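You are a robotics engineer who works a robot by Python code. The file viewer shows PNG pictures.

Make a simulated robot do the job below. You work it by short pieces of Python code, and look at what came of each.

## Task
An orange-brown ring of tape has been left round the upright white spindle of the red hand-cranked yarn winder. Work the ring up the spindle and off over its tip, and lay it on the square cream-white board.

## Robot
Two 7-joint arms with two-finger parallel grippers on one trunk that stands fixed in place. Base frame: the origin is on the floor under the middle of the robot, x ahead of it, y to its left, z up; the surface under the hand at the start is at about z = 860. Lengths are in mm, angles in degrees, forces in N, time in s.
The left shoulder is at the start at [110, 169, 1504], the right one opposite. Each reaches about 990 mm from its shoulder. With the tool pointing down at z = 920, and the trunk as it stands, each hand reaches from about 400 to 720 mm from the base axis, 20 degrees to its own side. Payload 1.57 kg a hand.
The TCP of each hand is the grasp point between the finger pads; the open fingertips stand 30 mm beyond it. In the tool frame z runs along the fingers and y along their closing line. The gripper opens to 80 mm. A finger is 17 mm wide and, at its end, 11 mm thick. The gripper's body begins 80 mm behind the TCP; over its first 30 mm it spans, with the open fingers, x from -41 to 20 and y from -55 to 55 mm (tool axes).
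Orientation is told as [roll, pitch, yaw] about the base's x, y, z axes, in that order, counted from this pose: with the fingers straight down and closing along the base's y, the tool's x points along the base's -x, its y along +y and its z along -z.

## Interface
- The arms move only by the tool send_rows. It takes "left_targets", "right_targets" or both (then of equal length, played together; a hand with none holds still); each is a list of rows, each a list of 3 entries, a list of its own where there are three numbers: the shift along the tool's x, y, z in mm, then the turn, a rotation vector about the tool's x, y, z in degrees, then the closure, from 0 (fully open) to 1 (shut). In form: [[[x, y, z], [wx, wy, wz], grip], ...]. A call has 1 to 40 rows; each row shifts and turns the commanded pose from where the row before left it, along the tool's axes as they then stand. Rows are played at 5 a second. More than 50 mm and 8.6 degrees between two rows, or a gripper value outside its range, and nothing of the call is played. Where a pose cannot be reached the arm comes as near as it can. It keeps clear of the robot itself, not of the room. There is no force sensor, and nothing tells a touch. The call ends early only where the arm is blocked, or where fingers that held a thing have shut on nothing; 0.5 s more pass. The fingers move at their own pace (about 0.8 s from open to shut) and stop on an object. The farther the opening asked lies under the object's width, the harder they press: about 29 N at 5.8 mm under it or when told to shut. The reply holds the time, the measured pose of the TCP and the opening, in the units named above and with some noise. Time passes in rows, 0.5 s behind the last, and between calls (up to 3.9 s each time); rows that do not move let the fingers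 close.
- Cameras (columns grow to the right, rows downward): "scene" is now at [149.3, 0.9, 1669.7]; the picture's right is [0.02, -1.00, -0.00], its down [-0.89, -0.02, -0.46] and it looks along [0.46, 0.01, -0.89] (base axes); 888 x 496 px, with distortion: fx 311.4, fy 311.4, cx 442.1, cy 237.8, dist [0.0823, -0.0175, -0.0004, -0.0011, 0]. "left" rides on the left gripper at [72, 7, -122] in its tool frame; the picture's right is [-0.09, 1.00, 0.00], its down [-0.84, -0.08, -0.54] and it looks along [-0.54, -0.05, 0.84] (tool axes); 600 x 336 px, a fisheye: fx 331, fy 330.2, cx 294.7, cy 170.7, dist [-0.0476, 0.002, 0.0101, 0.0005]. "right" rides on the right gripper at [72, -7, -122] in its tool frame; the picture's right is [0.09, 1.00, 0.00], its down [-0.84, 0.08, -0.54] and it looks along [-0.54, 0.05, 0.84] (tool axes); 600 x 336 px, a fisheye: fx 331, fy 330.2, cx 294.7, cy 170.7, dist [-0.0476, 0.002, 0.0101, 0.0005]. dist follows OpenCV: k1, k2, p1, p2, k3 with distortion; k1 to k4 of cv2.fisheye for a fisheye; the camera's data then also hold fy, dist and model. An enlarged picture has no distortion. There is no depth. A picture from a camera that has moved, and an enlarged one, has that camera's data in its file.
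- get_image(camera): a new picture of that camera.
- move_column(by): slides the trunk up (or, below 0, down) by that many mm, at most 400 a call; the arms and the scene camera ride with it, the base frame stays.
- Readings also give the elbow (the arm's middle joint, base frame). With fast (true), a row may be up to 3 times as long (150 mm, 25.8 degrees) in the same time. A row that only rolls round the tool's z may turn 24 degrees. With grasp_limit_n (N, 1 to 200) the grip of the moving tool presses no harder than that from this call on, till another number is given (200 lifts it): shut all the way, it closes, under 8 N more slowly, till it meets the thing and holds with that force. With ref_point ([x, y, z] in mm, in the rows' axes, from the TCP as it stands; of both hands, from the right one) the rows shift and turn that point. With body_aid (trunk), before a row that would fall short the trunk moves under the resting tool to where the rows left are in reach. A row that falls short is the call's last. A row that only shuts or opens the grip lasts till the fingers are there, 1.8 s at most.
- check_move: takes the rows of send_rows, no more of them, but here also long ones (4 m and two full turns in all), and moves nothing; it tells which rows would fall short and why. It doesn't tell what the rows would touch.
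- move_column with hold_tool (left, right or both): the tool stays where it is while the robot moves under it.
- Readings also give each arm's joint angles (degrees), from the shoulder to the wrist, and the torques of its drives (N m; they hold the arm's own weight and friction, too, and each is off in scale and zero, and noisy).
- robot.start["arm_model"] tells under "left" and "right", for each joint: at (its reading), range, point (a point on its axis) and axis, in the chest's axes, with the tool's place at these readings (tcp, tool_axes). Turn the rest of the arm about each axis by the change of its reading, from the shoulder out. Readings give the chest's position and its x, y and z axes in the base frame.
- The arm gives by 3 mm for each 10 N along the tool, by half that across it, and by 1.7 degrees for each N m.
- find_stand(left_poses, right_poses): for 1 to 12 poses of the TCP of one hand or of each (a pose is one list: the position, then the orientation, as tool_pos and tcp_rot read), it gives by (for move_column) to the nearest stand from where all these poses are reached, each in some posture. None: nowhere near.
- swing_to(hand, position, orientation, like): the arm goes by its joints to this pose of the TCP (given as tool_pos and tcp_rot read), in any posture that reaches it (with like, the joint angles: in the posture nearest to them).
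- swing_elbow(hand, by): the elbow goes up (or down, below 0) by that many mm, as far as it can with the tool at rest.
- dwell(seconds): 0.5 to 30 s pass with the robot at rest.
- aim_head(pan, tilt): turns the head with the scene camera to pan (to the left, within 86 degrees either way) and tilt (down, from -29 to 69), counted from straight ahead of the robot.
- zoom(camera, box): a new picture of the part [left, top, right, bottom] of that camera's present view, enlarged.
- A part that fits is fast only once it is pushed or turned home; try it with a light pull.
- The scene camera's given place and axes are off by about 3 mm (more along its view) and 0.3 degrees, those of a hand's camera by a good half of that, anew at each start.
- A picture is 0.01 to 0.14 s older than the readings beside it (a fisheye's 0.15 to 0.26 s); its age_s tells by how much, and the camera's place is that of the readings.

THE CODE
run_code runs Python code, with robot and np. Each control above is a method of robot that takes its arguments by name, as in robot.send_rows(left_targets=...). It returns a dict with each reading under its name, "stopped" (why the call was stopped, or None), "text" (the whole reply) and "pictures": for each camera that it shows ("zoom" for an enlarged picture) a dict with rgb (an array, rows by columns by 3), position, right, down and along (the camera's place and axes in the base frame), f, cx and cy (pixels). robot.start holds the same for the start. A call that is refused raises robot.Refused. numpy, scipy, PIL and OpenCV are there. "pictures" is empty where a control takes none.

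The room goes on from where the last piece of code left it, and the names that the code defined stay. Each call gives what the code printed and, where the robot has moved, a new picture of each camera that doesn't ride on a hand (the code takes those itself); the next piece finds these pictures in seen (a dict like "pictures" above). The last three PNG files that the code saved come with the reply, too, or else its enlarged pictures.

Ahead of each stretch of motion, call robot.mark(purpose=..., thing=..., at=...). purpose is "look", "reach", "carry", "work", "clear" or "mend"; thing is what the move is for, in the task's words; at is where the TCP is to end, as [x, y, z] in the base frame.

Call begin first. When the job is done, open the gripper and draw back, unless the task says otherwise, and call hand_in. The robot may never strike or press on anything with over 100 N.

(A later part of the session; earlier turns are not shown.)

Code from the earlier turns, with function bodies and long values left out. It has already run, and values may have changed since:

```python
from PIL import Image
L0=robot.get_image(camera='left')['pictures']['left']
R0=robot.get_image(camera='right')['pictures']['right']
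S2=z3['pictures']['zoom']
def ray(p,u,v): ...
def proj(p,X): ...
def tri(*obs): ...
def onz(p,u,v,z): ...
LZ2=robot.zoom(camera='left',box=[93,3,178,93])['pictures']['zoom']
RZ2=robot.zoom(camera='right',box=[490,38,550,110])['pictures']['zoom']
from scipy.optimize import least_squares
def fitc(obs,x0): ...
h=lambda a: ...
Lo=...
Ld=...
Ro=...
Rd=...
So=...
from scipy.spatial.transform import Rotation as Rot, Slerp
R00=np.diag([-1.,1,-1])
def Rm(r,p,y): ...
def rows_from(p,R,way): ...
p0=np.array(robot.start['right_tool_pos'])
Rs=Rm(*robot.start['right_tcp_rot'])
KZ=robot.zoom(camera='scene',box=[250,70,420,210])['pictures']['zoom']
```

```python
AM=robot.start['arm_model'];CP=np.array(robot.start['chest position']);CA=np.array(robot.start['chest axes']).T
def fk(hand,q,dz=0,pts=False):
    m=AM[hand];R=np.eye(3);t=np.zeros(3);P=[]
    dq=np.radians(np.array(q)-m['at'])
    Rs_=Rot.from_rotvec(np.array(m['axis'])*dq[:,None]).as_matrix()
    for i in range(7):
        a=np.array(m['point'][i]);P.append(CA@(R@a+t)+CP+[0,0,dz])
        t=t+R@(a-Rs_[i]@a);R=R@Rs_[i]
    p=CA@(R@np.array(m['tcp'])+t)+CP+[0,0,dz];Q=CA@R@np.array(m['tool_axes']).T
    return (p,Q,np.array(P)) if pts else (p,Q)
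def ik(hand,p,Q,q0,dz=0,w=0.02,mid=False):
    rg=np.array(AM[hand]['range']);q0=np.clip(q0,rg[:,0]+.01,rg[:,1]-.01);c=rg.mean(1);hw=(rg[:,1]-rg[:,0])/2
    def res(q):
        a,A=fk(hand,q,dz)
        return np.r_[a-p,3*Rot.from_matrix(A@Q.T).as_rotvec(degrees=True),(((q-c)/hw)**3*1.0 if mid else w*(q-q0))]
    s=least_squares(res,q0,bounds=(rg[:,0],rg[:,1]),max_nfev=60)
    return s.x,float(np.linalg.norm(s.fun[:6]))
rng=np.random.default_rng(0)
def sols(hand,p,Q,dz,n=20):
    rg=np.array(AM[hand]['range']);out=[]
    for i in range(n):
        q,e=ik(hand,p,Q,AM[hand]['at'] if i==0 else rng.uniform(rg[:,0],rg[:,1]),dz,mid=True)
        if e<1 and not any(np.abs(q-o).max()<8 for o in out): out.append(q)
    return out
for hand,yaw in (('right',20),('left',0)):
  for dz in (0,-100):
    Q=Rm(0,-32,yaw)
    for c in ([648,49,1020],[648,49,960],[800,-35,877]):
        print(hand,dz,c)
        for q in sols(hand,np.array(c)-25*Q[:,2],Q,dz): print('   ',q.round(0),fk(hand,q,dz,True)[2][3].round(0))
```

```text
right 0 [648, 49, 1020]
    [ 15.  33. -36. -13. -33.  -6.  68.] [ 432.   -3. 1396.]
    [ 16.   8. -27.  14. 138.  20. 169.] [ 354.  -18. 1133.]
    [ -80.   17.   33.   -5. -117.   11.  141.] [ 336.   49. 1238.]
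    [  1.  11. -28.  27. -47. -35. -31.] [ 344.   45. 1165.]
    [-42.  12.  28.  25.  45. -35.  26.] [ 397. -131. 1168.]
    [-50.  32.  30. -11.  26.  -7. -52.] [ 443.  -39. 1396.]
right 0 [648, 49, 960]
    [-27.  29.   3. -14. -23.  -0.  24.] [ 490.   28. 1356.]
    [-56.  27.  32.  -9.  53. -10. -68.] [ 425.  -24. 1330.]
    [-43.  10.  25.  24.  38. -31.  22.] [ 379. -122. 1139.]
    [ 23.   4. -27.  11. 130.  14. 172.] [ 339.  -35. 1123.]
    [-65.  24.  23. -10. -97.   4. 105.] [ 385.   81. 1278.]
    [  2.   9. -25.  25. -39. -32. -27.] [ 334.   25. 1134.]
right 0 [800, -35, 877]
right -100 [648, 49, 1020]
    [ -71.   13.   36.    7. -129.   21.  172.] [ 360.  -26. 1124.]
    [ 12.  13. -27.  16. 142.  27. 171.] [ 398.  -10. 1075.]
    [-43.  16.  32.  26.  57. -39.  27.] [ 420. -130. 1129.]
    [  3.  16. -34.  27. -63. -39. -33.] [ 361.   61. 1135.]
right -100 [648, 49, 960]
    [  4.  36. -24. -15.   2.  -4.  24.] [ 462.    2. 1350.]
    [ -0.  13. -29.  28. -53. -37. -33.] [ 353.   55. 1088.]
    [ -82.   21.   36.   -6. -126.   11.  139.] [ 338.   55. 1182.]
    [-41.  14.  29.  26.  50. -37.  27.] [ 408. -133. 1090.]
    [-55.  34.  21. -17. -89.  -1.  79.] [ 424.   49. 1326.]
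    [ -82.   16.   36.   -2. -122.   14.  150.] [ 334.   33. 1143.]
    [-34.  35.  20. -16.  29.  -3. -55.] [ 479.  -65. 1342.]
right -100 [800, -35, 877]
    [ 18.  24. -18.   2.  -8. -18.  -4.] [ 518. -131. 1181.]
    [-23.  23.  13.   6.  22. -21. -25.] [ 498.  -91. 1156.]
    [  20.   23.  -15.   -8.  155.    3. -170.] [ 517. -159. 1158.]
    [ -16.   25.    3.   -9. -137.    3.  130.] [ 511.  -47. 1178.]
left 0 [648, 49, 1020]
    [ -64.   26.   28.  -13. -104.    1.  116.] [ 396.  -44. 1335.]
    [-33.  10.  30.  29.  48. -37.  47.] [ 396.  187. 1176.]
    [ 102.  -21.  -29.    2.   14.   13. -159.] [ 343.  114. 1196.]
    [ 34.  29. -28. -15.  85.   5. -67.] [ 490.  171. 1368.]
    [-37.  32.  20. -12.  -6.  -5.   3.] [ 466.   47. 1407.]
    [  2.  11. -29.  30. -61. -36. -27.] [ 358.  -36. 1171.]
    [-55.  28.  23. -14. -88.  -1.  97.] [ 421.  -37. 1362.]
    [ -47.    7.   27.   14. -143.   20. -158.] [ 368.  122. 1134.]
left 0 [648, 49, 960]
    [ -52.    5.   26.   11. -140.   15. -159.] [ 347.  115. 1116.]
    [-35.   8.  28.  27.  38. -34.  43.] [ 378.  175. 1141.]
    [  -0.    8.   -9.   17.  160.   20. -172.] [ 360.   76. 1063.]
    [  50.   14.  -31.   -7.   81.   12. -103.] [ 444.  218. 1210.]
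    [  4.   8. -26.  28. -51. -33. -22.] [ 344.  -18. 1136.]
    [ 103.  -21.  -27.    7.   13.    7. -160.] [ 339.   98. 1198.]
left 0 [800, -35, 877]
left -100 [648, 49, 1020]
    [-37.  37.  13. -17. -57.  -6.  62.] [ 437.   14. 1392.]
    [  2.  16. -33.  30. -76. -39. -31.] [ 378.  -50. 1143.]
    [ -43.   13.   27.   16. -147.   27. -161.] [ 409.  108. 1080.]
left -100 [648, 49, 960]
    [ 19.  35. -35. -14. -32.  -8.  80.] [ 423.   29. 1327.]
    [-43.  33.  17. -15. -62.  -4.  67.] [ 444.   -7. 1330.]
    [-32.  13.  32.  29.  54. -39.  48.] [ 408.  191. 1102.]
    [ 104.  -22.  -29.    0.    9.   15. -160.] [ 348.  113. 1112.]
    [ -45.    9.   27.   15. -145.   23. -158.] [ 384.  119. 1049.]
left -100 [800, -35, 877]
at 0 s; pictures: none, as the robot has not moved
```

```python
def interp(p,R,way,step=30,astep=6):
    out=[];p=np.array(p,float)
    for q,Q,g in way:
        q=np.array(q,float);rv=Rot.from_matrix(R.T@Q).as_rotvec()
        n=int(max(1,np.ceil(np.linalg.norm(q-p)/step),np.ceil(np.degrees(np.linalg.norm(rv))/astep)))
        for i in range(1,n+1): out.append((p+(q-p)*i/n,R@Rot.from_rotvec(rv*i/n).as_matrix(),g))
        p,R=q,Q
    return out
def sim(hand,way,q,dz=0,show=True):
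    es=[]
    for p,Q,g in way:
        q,e=ik(hand,p,Q,q,dz,w=0.05);es.append(e)
        if show: print(np.round(p),q.round(0),round(e,1))
    return q,max(es)
Q=Rm(0,-28,20);off=-25*Q[:,2]
way=[(np.array(c)+off,Q,0) for c in ([648,49,1030],[648,49,960],[648,49,1020],[800,-35,990],[800,-35,877])]
sim('right',interp(p0,Rs,way),AM['right']['at'])
pl=np.array(robot.start['left_tool_pos']);Rl=Rm(*robot.start['left_tcp_rot'])
for hand,pp,RR,yaws in (('right',p0,Rs,(0,20,40)),('left',pl,Rl,(0,-20,20))):
  for pitch in (0,-15,-28):
    for yaw in yaws:
        Q=Rm(0,pitch,yaw);off=-25*Q[:,2]
        way=[(np.array(c)+off,Q,0) for c in ([648,49,1030],[648,49,960],[648,49,1020],[800,-35,990],[800,-35,877])]
        r=robot.check_move(**{hand+'_targets':rows_from(pp,RR,way)});print(hand,pitch,yaw,r['text'][:230])
```

```text
[ 664. -242. 1192.] [ 55.  37. -31.   2.  19. -34.   8.] 0.0
[ 662. -216. 1179.] [ 58.  37. -34.   2.  20. -33.  11.] 0.0
[ 659. -190. 1167.] [ 58.  37. -36.   1.  20. -32.  12.] 2.1
[ 657. -164. 1154.] [ 55.  37. -36.   0.  20. -30.  12.] 8.0
[ 654. -138. 1141.] [ 51.  37. -36.  -1.  20. -28.  12.] 12.4
[ 652. -112. 1128.] [ 48.  37. -36.  -2.  20. -26.  12.] 15.1
[ 649.  -85. 1116.] [ 44.  37. -36.  -4.  19. -23.  13.] 16.0
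[ 647.  -59. 1103.] [ 40.  37. -36.  -5.  19. -20.  14.] 14.5
[ 644.  -33. 1090.] [ 35.  37. -36.  -7.  17. -17.  15.] 10.2
[ 642.   -7. 1078.] [ 30.  37. -36.  -9.  15. -14.  18.] 2.5
[ 639.   19. 1065.] [ 25.  36. -35. -10.   8. -12.  24.] 0.0
[ 637.   45. 1052.] [ 20.  35. -35. -10.  -3. -10.  35.] 0.1
[ 637.   45. 1029.] [ 19.  32. -35. -10. -16. -10.  44.] 0.1
[ 637.   45. 1005.] [ 21.  30. -36.  -9. -29. -11.  53.] 0.1
[637.  45. 982.] [ 22.  27. -36.  -9. -41. -11.  59.] 0.1
[ 637.   45. 1012.] [ 11.  31. -31. -12. -31.  -7.  58.] 0.1
[ 637.   45. 1042.] [ 10.  34. -29. -12. -10.  -7.  37.] 0.2
[ 662.   31. 1037.] [ 14.  33. -28. -10.  -8.  -9.  30.] 0.0
[ 688.   17. 1032.] [ 17.  31. -27.  -8.  -9. -11.  24.] 0.0
[ 713.    3. 1027.] [ 20.  30. -26.  -6.  -9. -13.  18.] 0.0
[ 738.  -11. 1022.] [ 21.  28. -24.  -3. -10. -16.  11.] 0.0
[ 764.  -25. 1017.] [ 21.  26. -22.   1. -10. -19.   4.] 0.0
[ 789.  -39. 1012.] [ 16.  24. -17.   5.  -7. -22.  -5.] 0.0
[789. -39. 984.] [  9.  22. -12.   7.  -4. -23.  -9.] 0.1
[789. -39. 956.] [ -1.  22.  -4.   7.   3. -22. -14.] 4.5
[789. -39. 927.] [ -1.  21.  -4.   7.   3. -20. -14.] 14.1
[789. -39. 899.] [ -1.  19.  -4.   7.   3. -18. -15.] 25.2
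right 0 0 right hand would fall short: row 4, 5 (row 4: the arm can't take that pose from this posture; short by 120.0 mm and 0.0 degrees; no clear posture reaches the last pose from here; with body_aid the robot looks for a place from whic
right 0 20 right hand would fall short: row 4, 5 (row 4: the arm can't take that pose from this posture; short by 120.0 mm and 0.0 degrees; no clear posture reaches the last pose from here; with body_aid the robot looks for a place from whic
right 0 40 right hand would fall short: row 4, 5 (row 4: the arm can't take that pose from this posture; short by 120.0 mm and 0.0 degrees; no clear posture reaches the last pose from here; with body_aid the robot looks for a place from whic
right -15 0 right hand would fall short: row 1, 2, 3, 4, 5 (row 1: joint 3, 6 at its end (1 is at the shoulder); short by 250.0 mm and 11.0 degrees; no clear posture reaches the last pose from here; it does with the tool turned by [20.0, -21.
right -15 20 right hand would fall short: row 1, 2, 3, 4, 5 (row 1: joint 3, 6 at its end (1 is at the shoulder); short by 245.0 mm and 17.0 degrees; no clear posture reaches the last pose from here; it does with the tool turned by [10.0, -28.
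right -15 40 right hand would fall short: row 1, 2, 3, 4, 5 (row 1: joint 3, 6 at its end (1 is at the shoulder); short by 237.0 mm and 29.0 degrees; no clear posture reaches the last pose from here; it does with the tool turned by [-2.0, -29.
right -28 0 right hand would fall short: row 1, 2, 3, 4, 5 (row 1: joint 3, 6 at its end (1 is at the shoulder); short by 285.0 mm and 23.0 degrees; the last pose is in reach with the trunk moved by -50.0 mm; with body_aid the robot looks for
right -28 20 right hand would fall short: row 1, 2, 3, 4, 5 (row 1: joint 3, 6 at its end (1 is at the shoulder); short by 280.0 mm and 28.0 degrees; the last pose is in reach with the trunk moved by -50.0 mm; with body_aid the robot looks for
right -28 40 right hand would fall short: row 1, 2, 3, 4, 5 (row 1: joint 3, 6 at its end (1 is at the shoulder); short by 271.0 mm and 38.0 degrees; the last pose is in reach with the trunk moved by -100.0 mm; with body_aid the robot looks fo
left 0 0 left hand would fall short: row 4, 5 (row 4: the arm can't take that pose from this posture; short by 111.0 mm and 0.0 degrees; no clear posture reaches the last pose from here; with body_aid the robot looks for a place from which
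left 0 -20 left hand would fall short: row 4, 5 (row 4: the arm can't take that pose from this posture; short by 111.0 mm and 0.0 degrees; no clear posture reaches the last pose from here; with body_aid the robot looks for a place from which
left 0 20 left hand would fall short: row 4, 5 (row 4: the arm can't take that pose from this posture; short by 110.0 mm and 0.0 degrees; no clear posture reaches the last pose from here; with body_aid the robot looks for a place from which
left -15 0 left hand would fall short: row 1, 2, 4, 5 (row 1: joint 3, 6 at its end (1 is at the shoulder); short by 132.0 mm and 9.0 degrees; no clear posture reaches the last pose from here; with body_aid the robot looks for a place from w
left -15 -20 left hand would fall short: row 1, 2, 4, 5 (row 1: joint 3, 6 at its end (1 is at the shoulder); short by 131.0 mm and 15.0 degrees; no clear posture reaches the last pose from here; with body_aid the robot looks for a place from 
left -15 20 left hand would fall short: row 1, 2, 4, 5 (row 1: joint 3, 6 at its end (1 is at the shoulder); short by 133.0 mm and 15.0 degrees; no clear posture reaches the last pose from here; with body_aid the robot looks for a place from 
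left -28 0 left hand would fall short: row 1, 2, 3, 4, 5 (row 1: joint 3, 6 at its end (1 is at the shoulder); short by 163.0 mm and 21.0 degrees; the last pose is in reach with the trunk moved by -100.0 mm; with body_aid the robot looks for
left -28 -20 left hand would fall short: row 1, 2, 3, 4, 5 (row 1: joint 3, 6 at its end (1 is at the shoulder); short by 159.0 mm and 26.0 degrees; the last pose is in reach with the trunk moved by -100.0 mm; with body_aid the robot looks for
left -28 20 left hand would fall short: row 1, 2, 3, 4, 5 (row 1: joint 3, 6 at its end (1 is at the shoulder); short by 166.0 mm and 26.0 degrees; the last pose is in reach with the trunk moved by -200.0 mm; with body_aid the robot looks for
at 0 s; pictures: scene
```

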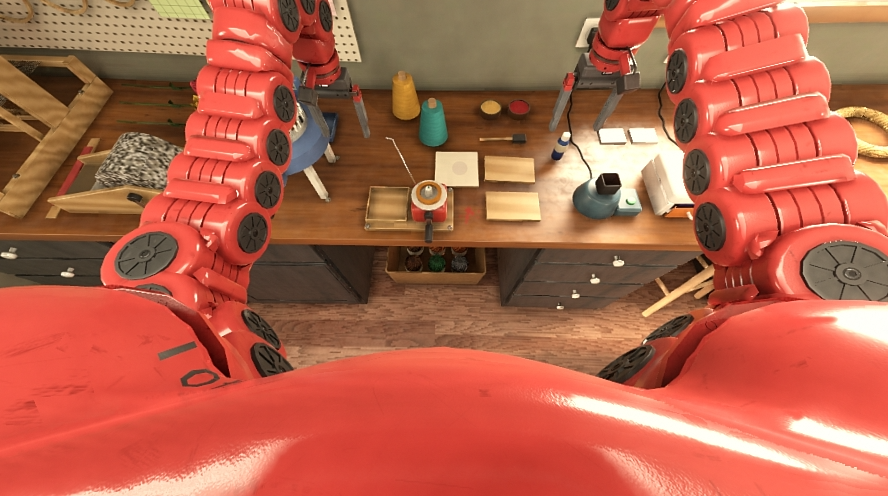

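```python
def bez(P,n):
    from math import comb
    P=np.array(P,float);k=len(P)-1
    return [sum(comb(k,j)*(1-t)**(k-j)*t**j*P[j] for j in range(k+1)) for t in n]
def ease(n):
    t=np.arange(1,n+1)/n;return 0.5*t+0.5*(3*t*t-2*t**3)
for pitch in (-25,-30):
  for yaw in (10,20):
   for mid in ([740,-130,1110],[720,-130,1070]):
    Q=Rm(0,pitch,yaw);off=-25*Q[:,2]
    ts=ease(12);pre=np.array([648,49,1025])+off
    way=[(p,Rm(0,pitch*t,yaw*t),0) for p,t in zip(bez([p0,mid,pre],ts),ts)]
    way+=[(np.array(c)+off,Q,0) for c in ([648,49,960],[648,49,1020],[798,-35,990],[798,-35,930],[798,-35,877])]
    r=robot.check_move(right_targets=rows_from(p0,Rs,way));print(pitch,yaw,mid,r['text'][:260])
print('black tab',tri((KZ,323,176),(L0,952/2,388/2)))
print('leg bolt',tri((KZ,413,458),(L0,798/2,73/2)))
for z in (1040,1060,1080):
    print(z,[onz(L0,u/2,v/2,z) for u,v in ((1020,100),(930,165),(880,230),(862,275))],[onz(KZ,u,v,z) for u,v in ((290,320),(350,285),(390,230))])
```

```text
-25 10 [740, -130, 1110] right hand would fall short: row 17 (row 17: the arm can't take that pose from this posture; short by 36.0 mm and 0.0 degrees; the last pose is in reach with the trunk moved by -50.0 mm; with body_aid the robot looks for a place from which the rows are in reac
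-25 10 [720, -130, 1070] right hand would fall short: row 17 (row 17: the arm can't take that pose from this posture; short by 36.0 mm and 0.0 degrees; the last pose is in reach with the trunk moved by -50.0 mm; with body_aid the robot looks for a place from which the rows are in reac
-25 20 [740, -130, 1110] right hand would fall short: row 17 (row 17: the arm can't take that pose from this posture; short by 44.0 mm and 0.0 degrees; the last pose is in reach with the trunk moved by -50.0 mm; with body_aid the robot looks for a place from which the rows are in reac
-25 20 [720, -130, 1070] right hand would fall short: row 17 (row 17: the arm can't take that pose from this posture; short by 44.0 mm and 0.0 degrees; the last pose is in reach with the trunk moved by -50.0 mm; with body_aid the robot looks for a place from which the rows are in reac
-30 10 [740, -130, 1110] right hand would fall short: row 17 (row 17: the arm can't take that pose from this posture; short by 3.0 mm and 0.0 degrees; the last pose is in reach with the trunk moved by -50.0 mm; with body_aid the robot looks for a place from which the rows are in reach
-30 10 [720, -130, 1070] right hand would fall short: row 17 (row 17: the arm can't take that pose from this posture; short by 5.0 mm and 0.0 degrees; the last pose is in reach with the trunk moved by -50.0 mm; with body_aid the robot looks for a place from which the rows are in reach
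-30 20 [740, -130, 1110] right hand would fall short: row 17 (row 17: the arm can't take that pose from this posture; short by 8.0 mm and 0.0 degrees; the last pose is in reach with the trunk moved by -50.0 mm; with body_aid the robot looks for a place from which the rows are in reach
-30 20 [720, -130, 1070] right hand would fall short: row 17 (row 17: the arm can't take that pose from this posture; short by 7.0 mm and 0.0 degrees; the last pose is in reach with the trunk moved by -50.0 mm; with body_aid the robot looks for a place from which the rows are in reach
black tab (array([ 737. ,  345.7, 1129.2]), [3.4, 3.4])
leg bolt (array([681. , 359.7, 875.1]), [5.0, 5.0])
1040 [array([ 657.3,  423.5, 1040. ]), array([ 689.8,  376.4, 1040. ]), array([ 720.2,  354.1, 1040. ]), array([ 742.2,  347.4, 1040. ])] [array([ 687.4,  390.5, 1040. ]), array([ 720.8,  354.4, 1040. ]), array([ 775. ,  335.6, 1040. ])]
1060 [array([ 653.2,  408.5, 1060. ]), array([ 683.1,  365.2, 1060. ]), array([ 711.1,  344.7, 1060. ]), array([ 731.3,  338.6, 1060. ])] [array([ 670.3,  378.2, 1060. ]), array([ 702.6,  343.2, 1060. ]), array([ 755.2,  325. , 1060. ])]
1080 [array([ 649.1,  393.5, 1080. ]), array([ 676.4,  354. , 1080. ]), array([ 701.9,  335.3, 1080. ]), array([ 720.4,  329.7, 1080. ])] [array([ 653.3,  365.8, 1080. ]), array([ 684.5,  332. , 1080. ]), array([ 735.3,  314.4, 1080. ])]
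at 0 s; pictures: scene
```

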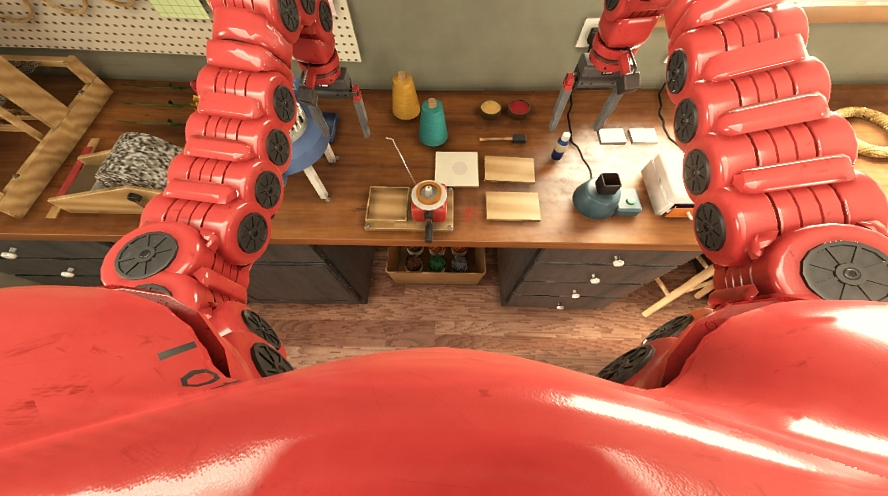

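```python
V=np.array([onz(S2,u,v,966) for u,v in So]);c=V.mean(0)
print(c,np.sort(np.degrees(np.arctan2(V[:,1]-c[1],V[:,0]-c[0]))%18).round(1))
def tcp_for(c,pitch,yaw,zlow):
    s,co=np.sin(np.radians(-pitch)),np.cos(np.radians(pitch))
    hoff=30*s-8.5*co+2.0
    return np.array([c[0]-hoff*np.cos(np.radians(yaw)),c[1]-hoff*np.sin(np.radians(yaw)),zlow+30*co+8.5*s])
for pitch in (-32,-35,-38):
  for yaw in (10,):
    Q=Rm(0,pitch,yaw)
    ts=ease(12);pre=tcp_for([648,48],pitch,yaw,1015)
    way=[(p,Rm(0,pitch*t,yaw*t),0) for p,t in zip(bez([p0,[730,-130,1085],pre],ts),ts)]
    way+=[(tcp_for(c,pitch,yaw,c[2]),Q,0) for c in ([648,49,955],[648,49,1012],[800,-35,990],[800,-35,930],[800,-35,872],[800,-35,862],[800,-35,850])]
    r=robot.check_move(right_targets=rows_from(p0,Rs,way));print(pitch,yaw,pre,r['text'][:260])
```

```text
[651.415  45.965 966.   ] [ 0.   0.2  0.3  0.4  0.4  0.5  0.8  0.9  0.9  1.2  1.3  1.3  1.5  1.6
  1.8 17.2 17.5 17.6 17.8 17.9]
-32 10 [ 637.47322339   46.14384526 1044.94575663] right hand would fall short: row 18, 19 (row 18: the arm can't take that pose from this posture; short by 10.0 mm and 0.0 degrees; the last pose is in reach with the trunk moved by -50.0 mm; with body_aid the robot looks for a place from which the rows are in 
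-35 10 [ 635.94152077   45.87376476 1044.44996104] every row is in reach
-38 10 [ 634.43747102   45.60856021 1043.87344515] every row is in reach
at 0 s; pictures: scene
```

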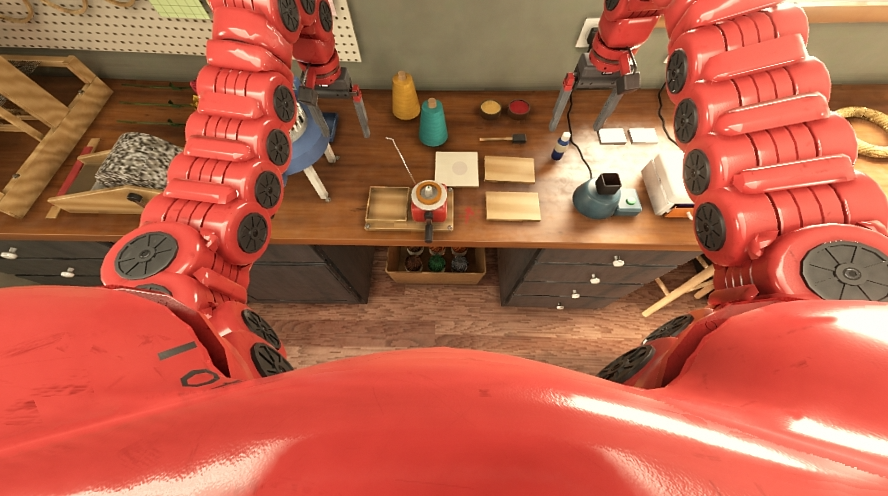

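```python
pitch,yaw=-35,10;Q=Rm(0,pitch,yaw)
ts=ease(13);pre=tcp_for([648,48],pitch,yaw,1008)
way=[(p,Rm(0,pitch*t,yaw*t),0) for p,t in zip(bez([p0,[730,-130,1085],pre],ts),ts)]
rows=rows_from(p0,Rs,way)
c=robot.check_move(right_targets=rows)['text'];print(c)
if 'every row' in c:
    robot.mark(purpose='reach',thing='orange-brown ring of tape',at=tcp_for([648,48],pitch,yaw,955).round(1).tolist())
    r=robot.send_rows(right_targets=rows);print(r['text'])
    cur=pre.copy()
    R1=robot.get_image(camera='right')['pictures']['right']
    Image.fromarray(R1['rgb']).resize((1200,672),Image.LANCZOS).save('R1.png')
```

```text
every row is in reach
t: 4.4
left_tool_pos: [679.3, 232.2, 1166.6]
left_tcp_rot: [-0.1, 0.2, 0.0]
left_gripper_width: 80.0
left_joint angles: [43.7, 30.1, -25.4, 7.2, 0.4, -39.6, 7.2]
left_joint torques: [0.27, 11.56, -0.03, 3.37, 0.02, 0.11, -0.04]
left_elbow: [483.6, 253.5, 1385.4]
right_tool_pos: [633.7, 48.5, 1038.6]
right_tcp_rot: [-0.3, -34.8, 10.2]
right_gripper_width: 80.2
right_joint angles: [-9.2, 8.5, -28.3, 25.3, -55.3, -28.9, -10.1]
right_joint torques: [-0.39, 11.03, -3.47, 2.08, 0.15, 0.54, 0.0]
right_elbow: [302.7, 22.4, 1182.3]
right joints allow a turn about the tool's z of: [180.0, -210.0]
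trunk travel left (down, up): [-818.0, 72.0]
chest position: [3.4, 0.5, 1417.5]
chest axes: [[1.0, 0.0, -0.003], [0.0, 1.0, -0.0009], [0.003, 0.0009, 1.0]]
head pan, tilt: [1.0, 62.7]
at 4 s; pictures: scene, R1.png
```

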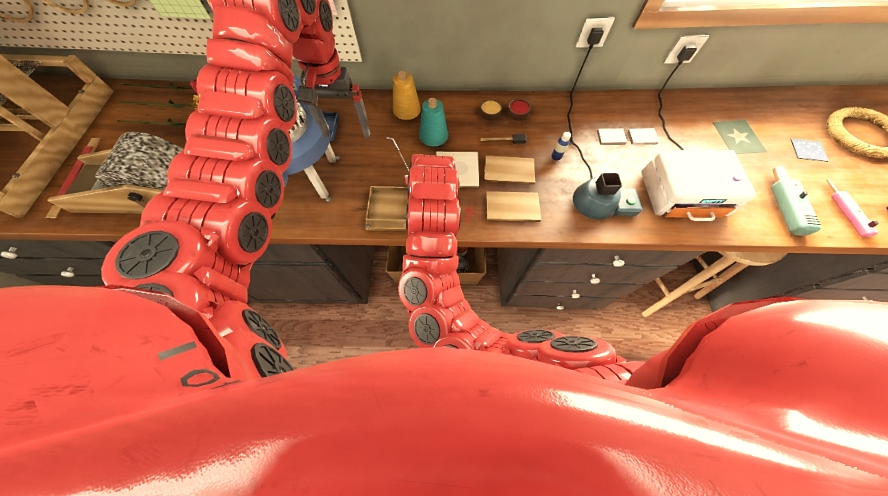

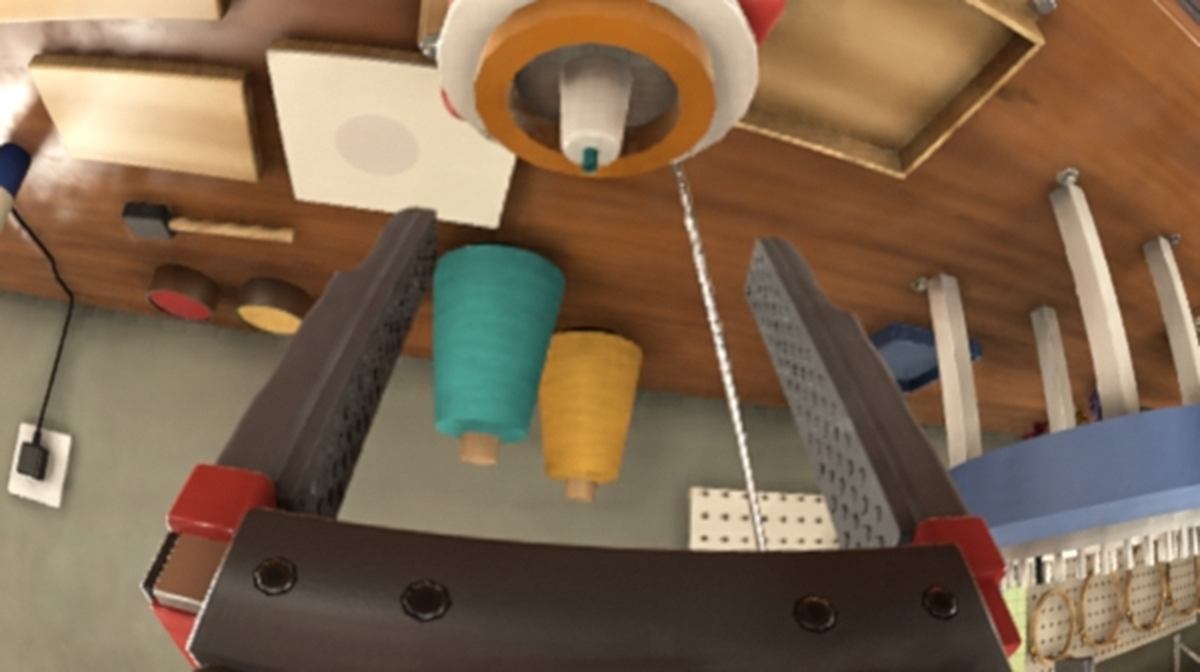

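```python
print(pre)
a=robot.zoom(camera='right',box=[180,0,420,150]);RZ3=a['pictures']['zoom'];print(a['text'])
LZ3=robot.zoom(camera='left',box=[40,0,190,110])['pictures']['zoom']
for p in (RZ3,LZ3): print({k:(v if k!='rgb' else v.shape) for k,v in p.items()})
Image.fromarray(LZ3['rgb']).resize((1200,1200),Image.LANCZOS).save('LZ.png')
Image.fromarray(RZ3['rgb']).resize((1200,1200),Image.LANCZOS).save('RZ.png')
```

```text
[ 635.94152077   45.87376476 1037.44996104]
2.10 times; it has an f, cx and cy of its own
{'position': array([ 507.7,   21.4, 1099.4]), 'right': array([-0.2455,  0.9677, -0.0574]), 'down': array([0.3585, 0.1456, 0.9221]), 'along': array([ 0.9007,  0.2057, -0.3827]), 'f': 696.6, 'cx': 284.9, 'cy': 536.8, 'age_s': 0.255, 'rgb': (600, 600, 3)}
{'position': array([ 607.1,  238.9, 1288.4]), 'right': array([ 0.0914,  0.9958, -0.003 ]), 'down': array([ 0.8374, -0.0752,  0.5414]), 'along': array([ 0.5389, -0.052 , -0.8408]), 'f': 705.3, 'cx': 835.2, 'cy': 648.8, 'age_s': 0.178, 'rgb': (600, 600, 3)}
at 4 s; pictures: LZ.png, RZ.png
```

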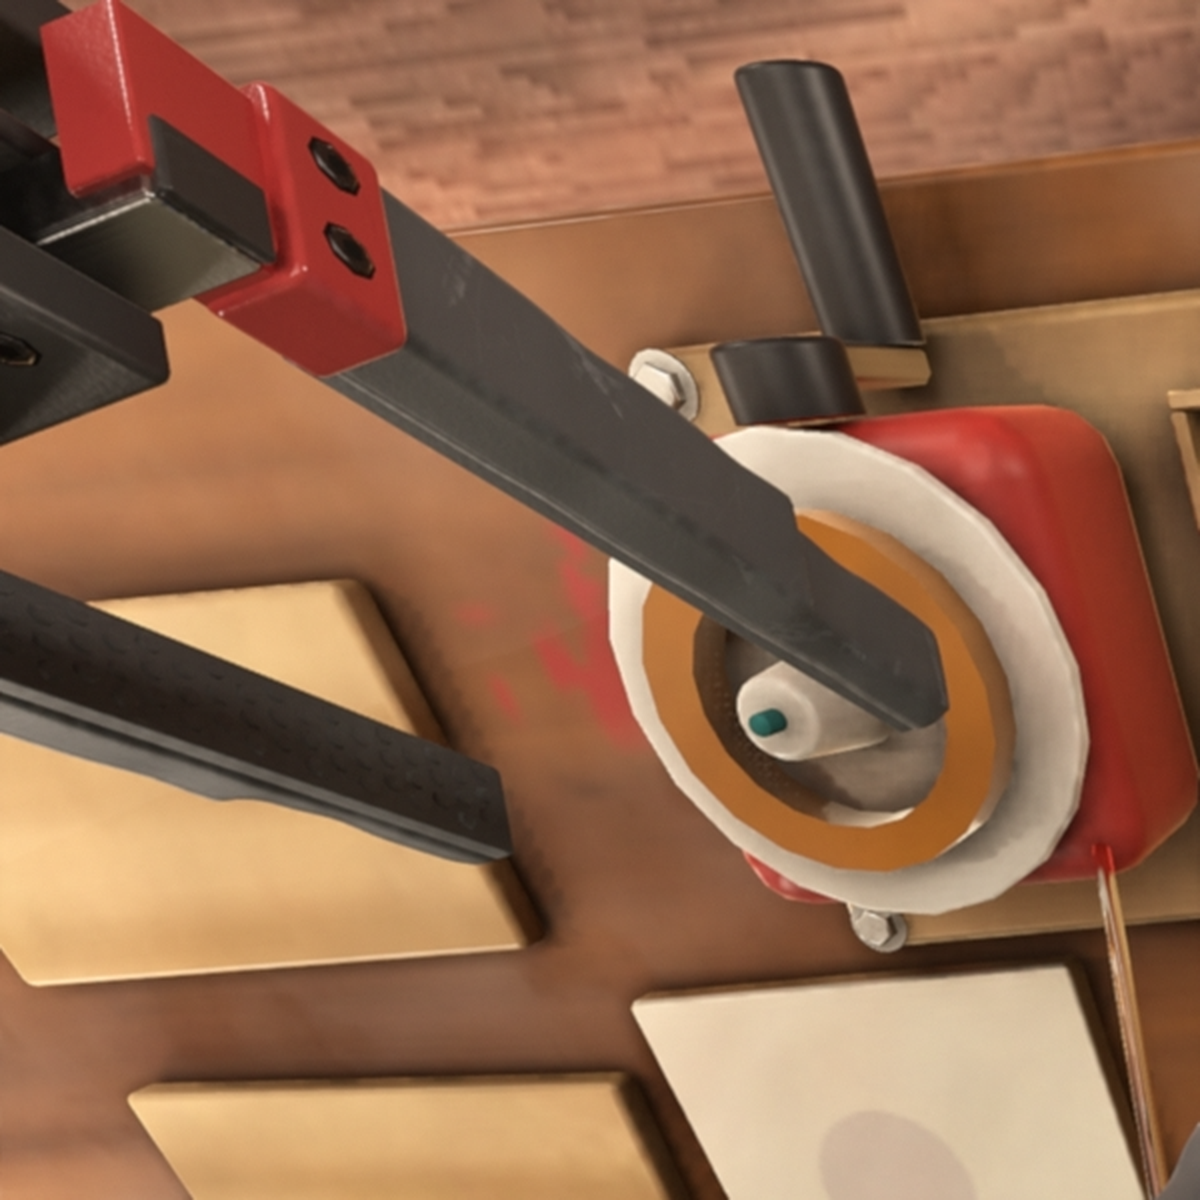

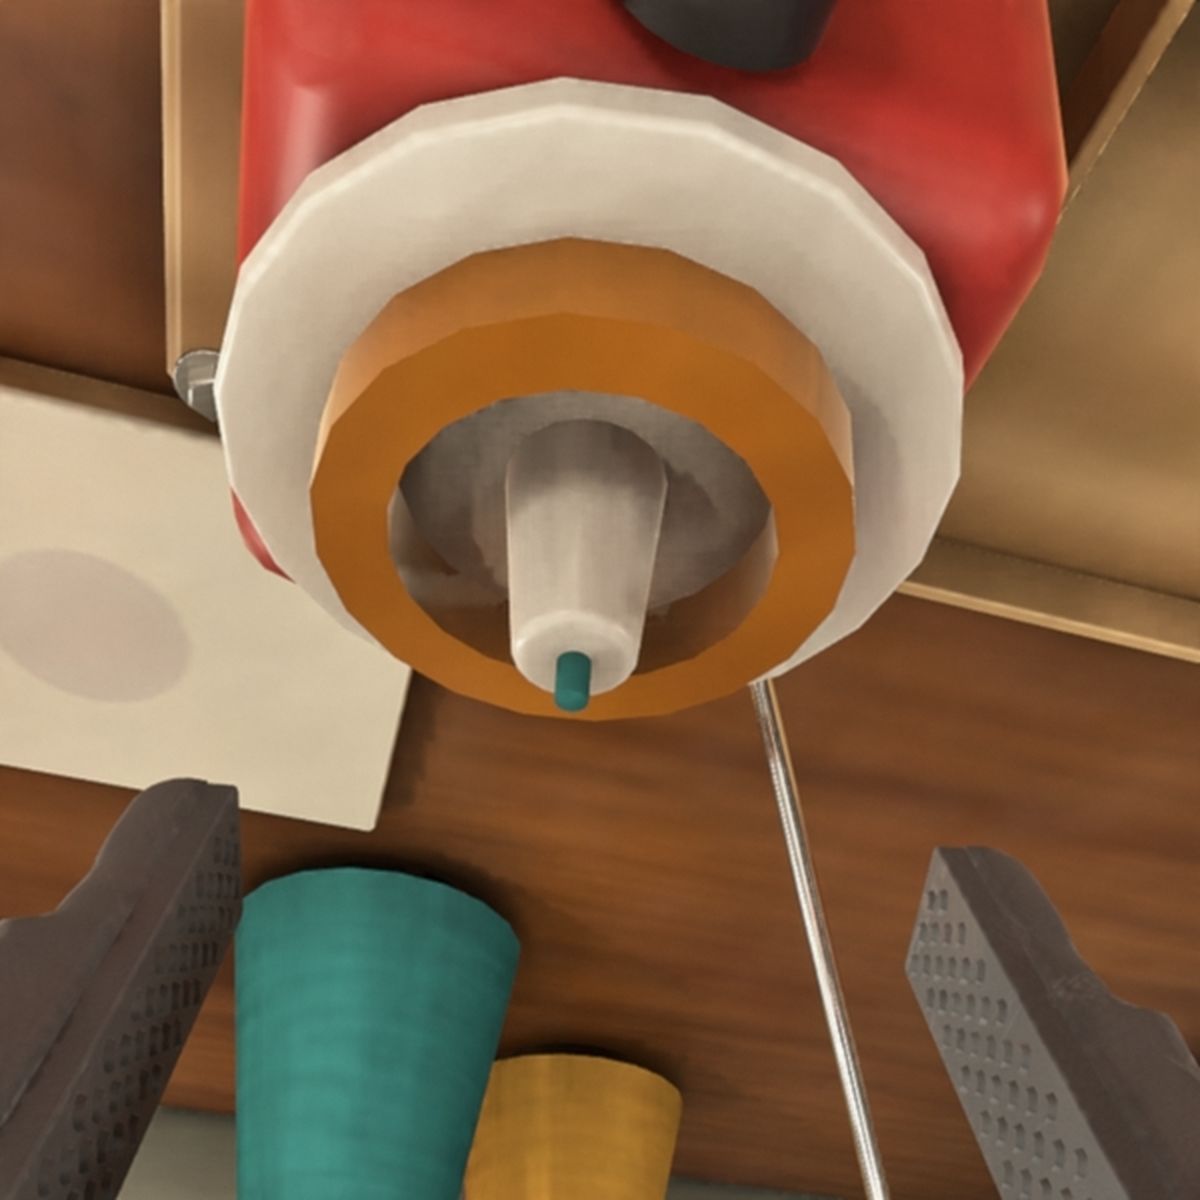

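```python
pm=np.array(r['right_tool_pos']);Qm=Rm(*r['right_tcp_rot'])
H=lambda u,v:(u/2-.25,v/2-.25)
for y in (-40,40):
    for x in (8.5,-8.5):
        X=pm+Qm@[x,y,30];print(x,y,X.round(1),(proj(RZ3,X)*2+.5).round(),(proj(LZ3,X)*2+.5).round())
for a_,b_ in (((238,787),(498,770)),((242,905),(511,855)),((906,968),(905,732))):
    X,e=tri((RZ3,*H(*a_)),(LZ3,*H(*b_)));print('finger',X,e,(Qm.T@(X-pm)).round(1))
print('tip',tri((RZ3,*H(572,698)),(LZ3,*H(759,725))),tri((RZ3,*H(572,698)),(RZ2,*H(778,757))))
Ro3=h([(568,313),(470,329),(386,368),(331,426),(310,492),(317,559),(350,620),(668,324),(757,361),(822,418),(853,487),(855,554),(829,616),(778,666),(712,703),(636,718),(553,717),(472,700)])
Rb3=h([(572,237),(478,252),(397,294),(343,356),(668,250),(754,288),(818,346),(850,413)])
Rd3=h([(562,108),(423,131),(310,196),(238,289),(215,392),(706,127),(833,189),(920,281),(957,380),(230,488),(926,563),(865,625)])
Lo3=h([(643,611),(644,672),(663,727),(700,780),(749,822),(806,854),(866,870),(927,862),(970,830),(994,770),(993,715),(972,650)])
print('top R3+L3',fitc([(RZ3,Ro3),(LZ3,Lo3)],[648,49,960,35]))
print('top R3+L2',fitc([(RZ3,Ro3),(LZ2,Lo)],[648,49,960,35]))
print('top R3+R2',fitc([(RZ3,Ro3),(RZ2,Ro)],[648,49,960,35]))
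print('top all',fitc([(RZ3,Ro3),(RZ2,Ro),(LZ2,Lo),(S2,So)],[648,49,960,35]))
print('disc R3+R2',fitc([(RZ3,Rd3),(RZ2,Rd)],[648,49,950,50]))
print('disc R3+L2',fitc([(RZ3,Rd3),(LZ2,Ld)],[648,49,950,50]))
def fitz(p,pts,z):
    P=np.array([onz(p,u,v,z) for u,v in pts]);s=least_squares(lambda x:np.hypot(P[:,0]-x[0],P[:,1]-x[1])-x[2],[648,49,35]);return s.x.round(1)
for z in (964,966,968,970): print(z,fitz(RZ3,Ro3,z),z-12,fitz(RZ3,Rb3,z-12),fitz(RZ3,Rd3,z-12))
print('board corners',tri((R1,268/2,51/2),(LZ3,*H(633,1003)),(R0,803/2,194/2)),tri((RZ3,*H(373,830)),(R0,904/2,357/2)),tri((R1,296/2,199/2),(L0,235/2,369/2)))
```

```text
8.5 -40 [ 650.7   10.8 1009.3] [[222. 785.]] [[509. 789.]]
-8.5 -40 [ 664.4   13.2 1019. ] [[228. 917.]] [[525. 874.]]
8.5 40 [ 636.7   89.5 1008.9] [[904. 844.]] [[879. 670.]]
-8.5 40 [ 650.5   92.  1018.6] [[874. 970.]] [[897. 758.]]
finger [ 646.7   12.7 1011.7] [0.1, 0.1] [ 10.1 -37.4  26. ]
finger [ 660.2   14.2 1019.8] [0.8, 0.8] [ -5.7 -38.3  27.1]
finger [ 646.6   95.  1019.3] [0.7, 0.7] [-6.2 43.6 27.6]
tip (array([646.8,  50.8, 989.7]), [0.5, 0.5]) (array([649. ,  51.1, 988.7]), [0.4, 0.4])
top R3+L3 (array([647.5,  51.1, 965.8,  35.6]), 0.75)
top R3+L2 (array([646.4,  51.4, 966.4,  35.7]), 0.96)
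top R3+R2 (array([649. ,  51.1, 965. ,  35.9]), 0.4)
top all (array([648.5,  49.5, 966.2,  35.9]), 2.19)
disc R3+R2 (array([648.7,  50.6, 952.7,  49.6]), 0.45)
disc R3+L2 (array([646.7,  51.7, 953.7,  49.8]), 1.33)
964 [649.9  51.   36.2] 952 [649.9  51.1  36.1] [649.7  50.9  50. ]
966 [647.8  50.5  35.6] 954 [648.   50.6  35.6] [647.8  50.5  49.3]
968 [645.7  50.1  35.1] 956 [646.   50.2  35.1] [645.8  50.   48.6]
970 [643.6  49.7  34.6] 958 [644.   49.9  34.6] [643.9  49.7  48. ]
board corners (array([738.7, -97.6, 872.3]), [0.5, 2.0, 1.6]) (array([876.6,  39.9, 873.2]), [0.5, 0.5]) (array([872. , -96.1, 875.2]), [0.7, 0.7])
at 4 s; pictures: none, as the robot has not moved
```

```python
d=np.array([5.2,-1.8,-54.5])
way=[(cur+[3,-1,-10],Q,0),(cur+[5,-1.7,-24],Q,0),(cur+[5.2,-1.8,-37],Q,0),(cur+[5.2,-1.8,-47],Q,0),(cur+[5.2,-1.8,-52],Q,0),(cur+d,Q,0)]
rows=rows_from(cur,Q,way)
rest=[(cur+d+s,Q,0) for s in ([0,0,58],[152,-84,40],[152,-84,-30],[152,-84,-82],[152,-84,-92])]
c=robot.check_move(right_targets=rows_from(cur,Q,way+rest))['text'];print(c)
if 'every row' in c:
    r=robot.send_rows(right_targets=rows);print(r['text']);cur=cur+d
    RZ4=robot.zoom(camera='right',box=[180,30,420,200])['pictures']['zoom']
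    LZ4=robot.zoom(camera='left',box=[85,0,185,100])['pictures']['zoom']
    Image.fromarray(LZ4['rgb']).resize((1200,1200),Image.LANCZOS).save('LZ.png')
    Image.fromarray(RZ4['rgb']).resize((1200,1200),Image.LANCZOS).save('RZ.png')
```

```text
every row is in reach
t: 5.9
left_tool_pos: [679.4, 232.1, 1166.6]
left_tcp_rot: [-0.1, 0.2, 0.0]
left_gripper_width: 80.0
left_joint angles: [43.7, 30.1, -25.4, 7.2, 0.4, -39.6, 7.2]
left_joint torques: [0.29, 11.52, 0.14, 3.45, 0.02, 0.07, -0.03]
left_elbow: [483.6, 253.5, 1385.4]
right_tool_pos: [639.9, 45.6, 983.5]
right_tcp_rot: [-0.1, -35.0, 9.8]
right_gripper_width: 80.2
right_joint angles: [-3.7, 6.9, -27.2, 22.9, -50.4, -25.5, -7.2]
right_joint torques: [-0.07, 11.06, -4.29, 2.88, 0.12, 0.49, 0.03]
right_elbow: [306.8, 12.4, 1151.6]
right joints allow a turn about the tool's z of: [180.0, -210.0]
trunk travel left (down, up): [-818.0, 72.0]
chest position: [3.4, 0.4, 1417.5]
chest axes: [[1.0, 0.0, -0.003], [0.0, 1.0, -0.0009], [0.003, 0.0009, 1.0]]
head pan, tilt: [1.0, 62.7]
at 6 s; pictures: scene, LZ.png, RZ.png
```

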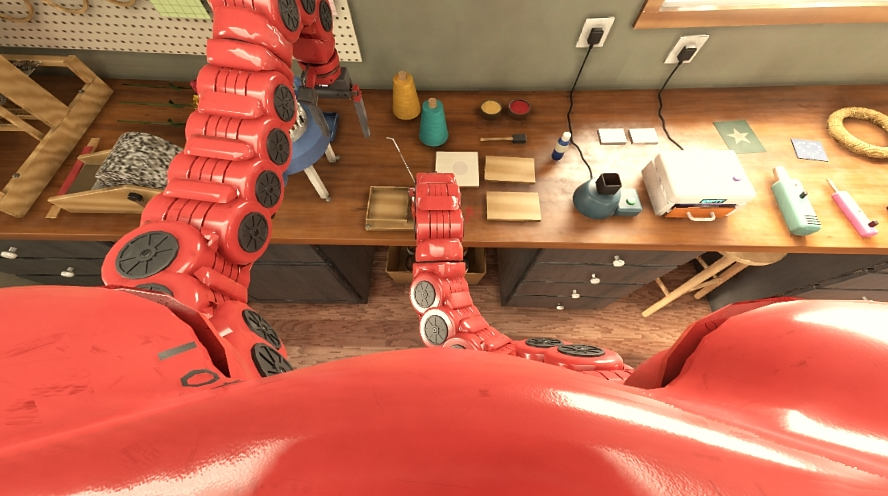

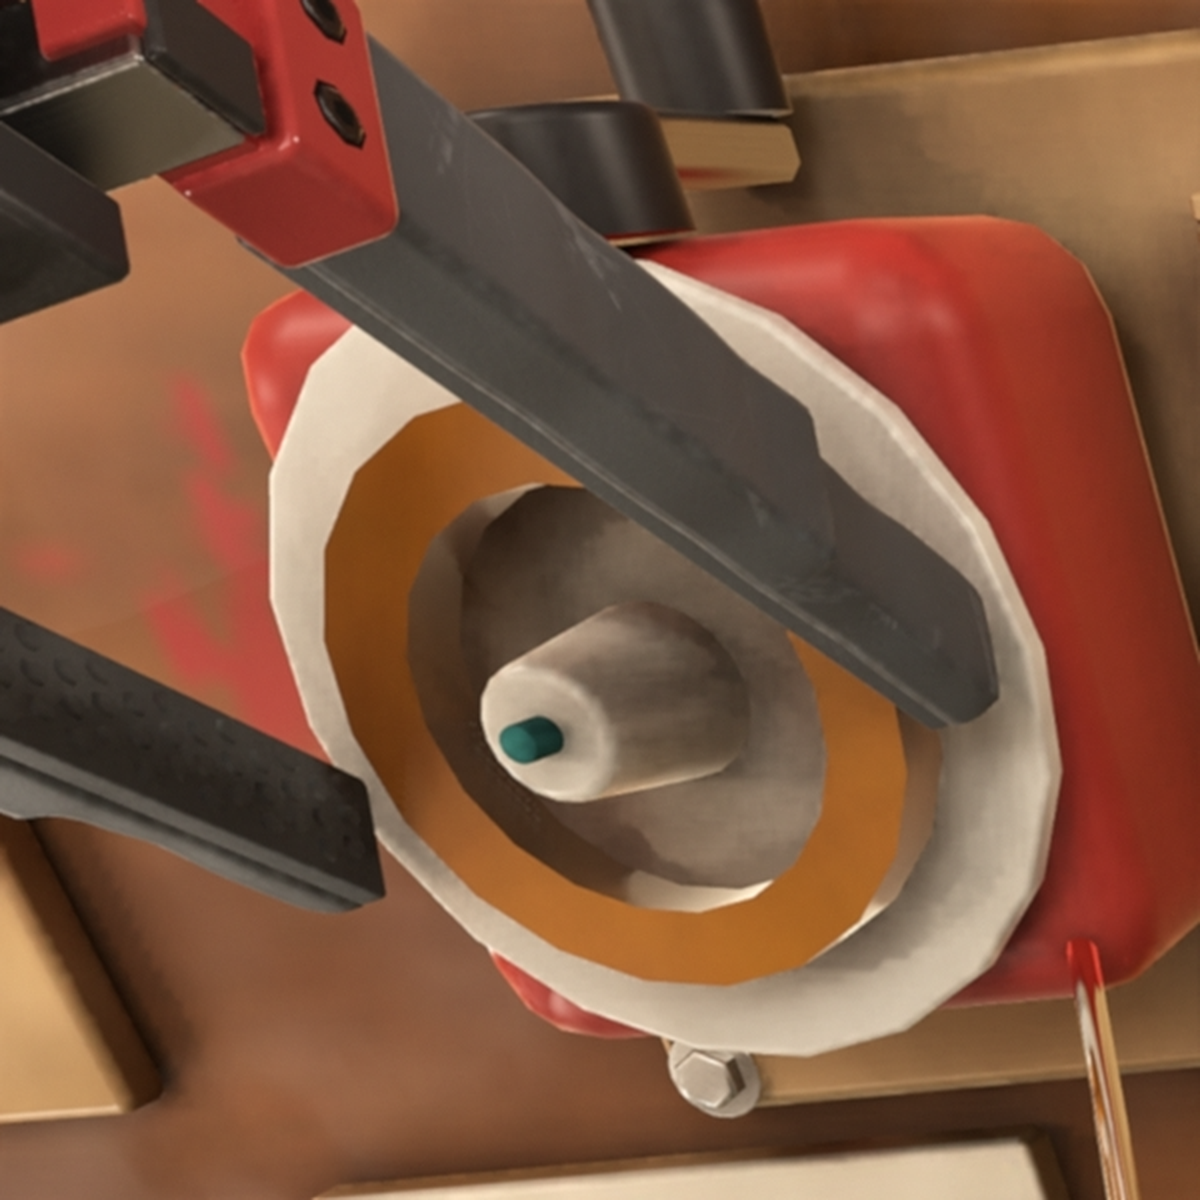

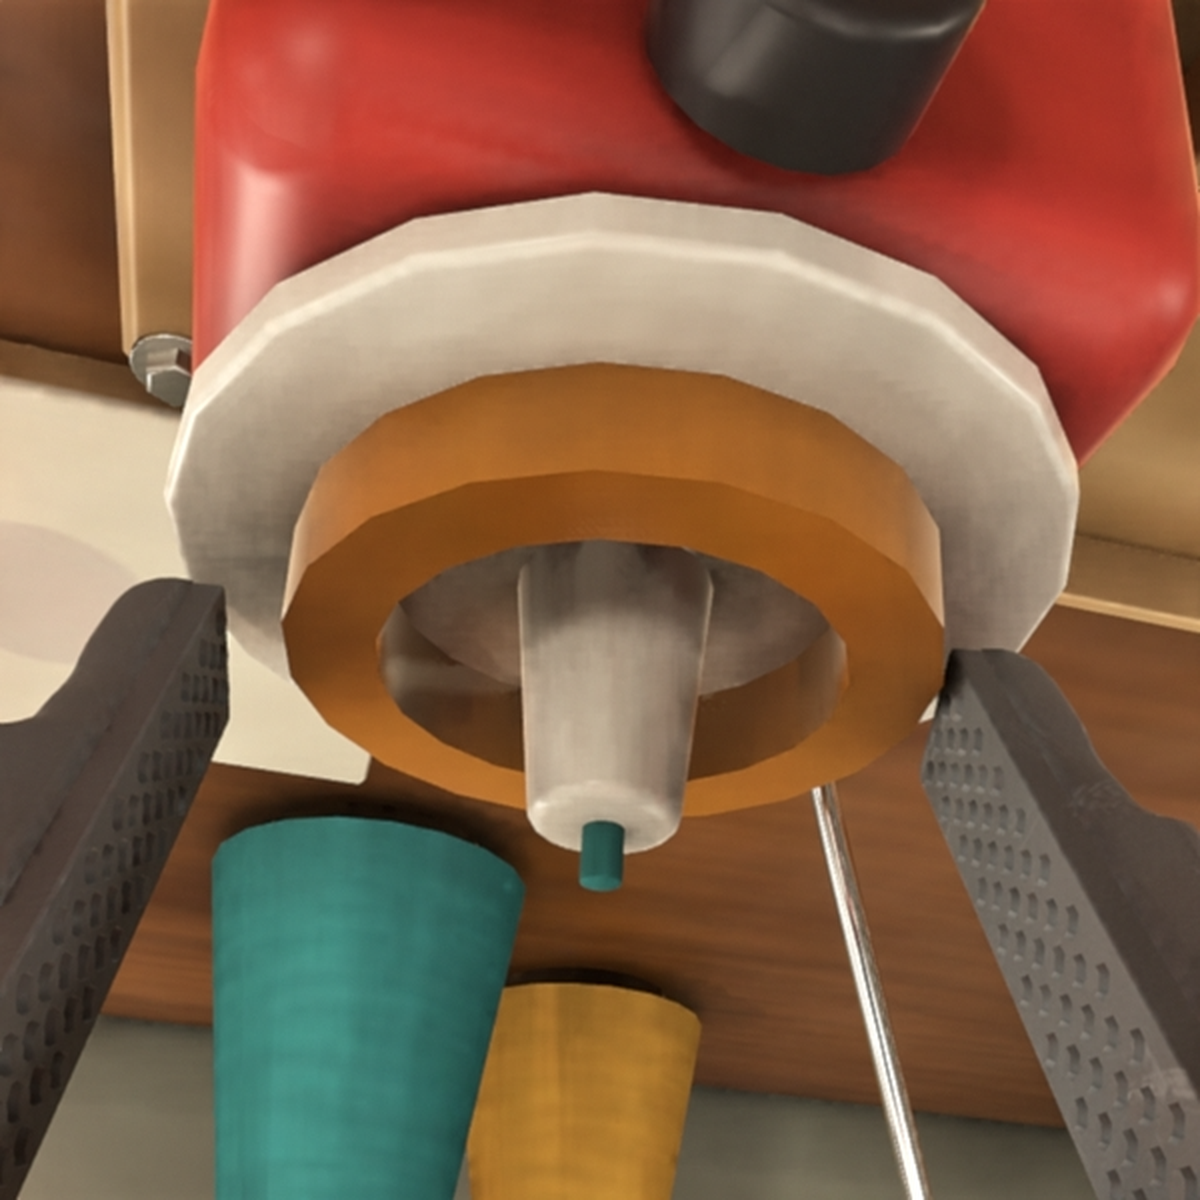

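```python
pm=np.array(r['right_tool_pos']);Qm=Rm(*r['right_tcp_rot'])
for a_,b_ in (((223,587),(365,783)),((229,712),(385,895)),((922,775),(935,728))):
    X,e=tri((RZ4,*H(*a_)),(LZ4,*H(*b_)));print('finger',X,e,(Qm.T@(X-pm)).round(1))
print('tip',tri((RZ4,*H(601,882)),(LZ4,*H(518,743))))
Ro4=h([(601,471),(475,483),(371,518),(304,569),(282,626),(291,679),(327,724),(728,482),(838,518),(911,571),(944,630),(944,688),(898,745),(843,779)])
Lo4=h([(417,417),(355,472),(325,549),(324,641),(351,737),(403,826),(472,898),(554,951),(642,981),(729,985),(808,963),(864,919),(898,854),(907,773)])
Rb4=h([(604,362),(487,375),(388,411),(322,465),(724,375),(828,412),(903,467),(939,531)])
f_=fitc([(RZ4,Ro4),(LZ4,Lo4)],[648,49,960,35]);print(f_)
for z in (952,953,954,955):print(z,fitz(RZ4,Rb4,z))
```

```text
finger [653.2   9.6 956.8] [1.6, 1.6] [  9.6 -37.7  25.9]
finger [666.1  11.6 965. ] [1.9, 1.9] [ -5.8 -37.9  26.7]
finger [652.6  91.4 964.6] [0.5, 0.5] [-5.8 43.  27.1]
tip (array([646.1,  51.3, 987.2]), [1.4, 1.4])
(array([646.5,  51.3, 963.8,  36.1]), 1.35)
952 [645.1  52.2  34.7]
953 [643.6  51.8  34.3]
954 [642.2  51.4  34. ]
955 [640.6  51.   33.5]
at 6 s; pictures: none, as the robot has not moved
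```

```python
g=cur+[-2.0,1.8,-2.2]
way=[(g,Q,0),(g,Q,1)]
r=robot.send_rows(right_targets=rows_from(cur,Q,way),grasp_limit_n=15);print(r['text']);cur=g.copy();GR=g.copy();GM=np.array(r['right_tool_pos'])
RZ5=robot.zoom(camera='right',box=[180,30,420,200])['pictures']['zoom']
LZ5=robot.zoom(camera='left',box=[85,0,185,100])['pictures']['zoom']
```

```text
t: 7.0
left_tool_pos: [679.4, 232.1, 1166.5]
left_tcp_rot: [-0.1, 0.2, 0.0]
left_gripper_width: 80.0
left_joint angles: [43.7, 30.2, -25.3, 7.2, 0.5, -39.6, 7.2]
left_joint torques: [0.61, 11.67, -0.19, 3.44, -0.03, 0.08, -0.02]
left_elbow: [486.0, 254.5, 1386.0]
right_tool_pos: [638.0, 46.3, 981.3]
right_tcp_rot: [-0.1, -35.0, 9.8]
right_gripper_width: 70.5
right_joint angles: [-3.9, 6.8, -27.2, 22.9, -50.5, -25.4, -7.1]
right_joint torques: [-0.77, 7.43, -3.71, 1.23, -0.03, -0.66, 0.09]
right_elbow: [301.0, 12.0, 1150.6]
right joints allow a turn about the tool's z of: [180.0, -210.0]
trunk travel left (down, up): [-818.0, 72.0]
chest position: [3.4, 0.5, 1417.6]
chest axes: [[1.0, 0.0, -0.003], [0.0, 1.0, -0.0009], [0.003, 0.0009, 1.0]]
head pan, tilt: [1.0, 62.7]
at 7 s; pictures: scene, 100_zoom.png, 101_zoom.png
```

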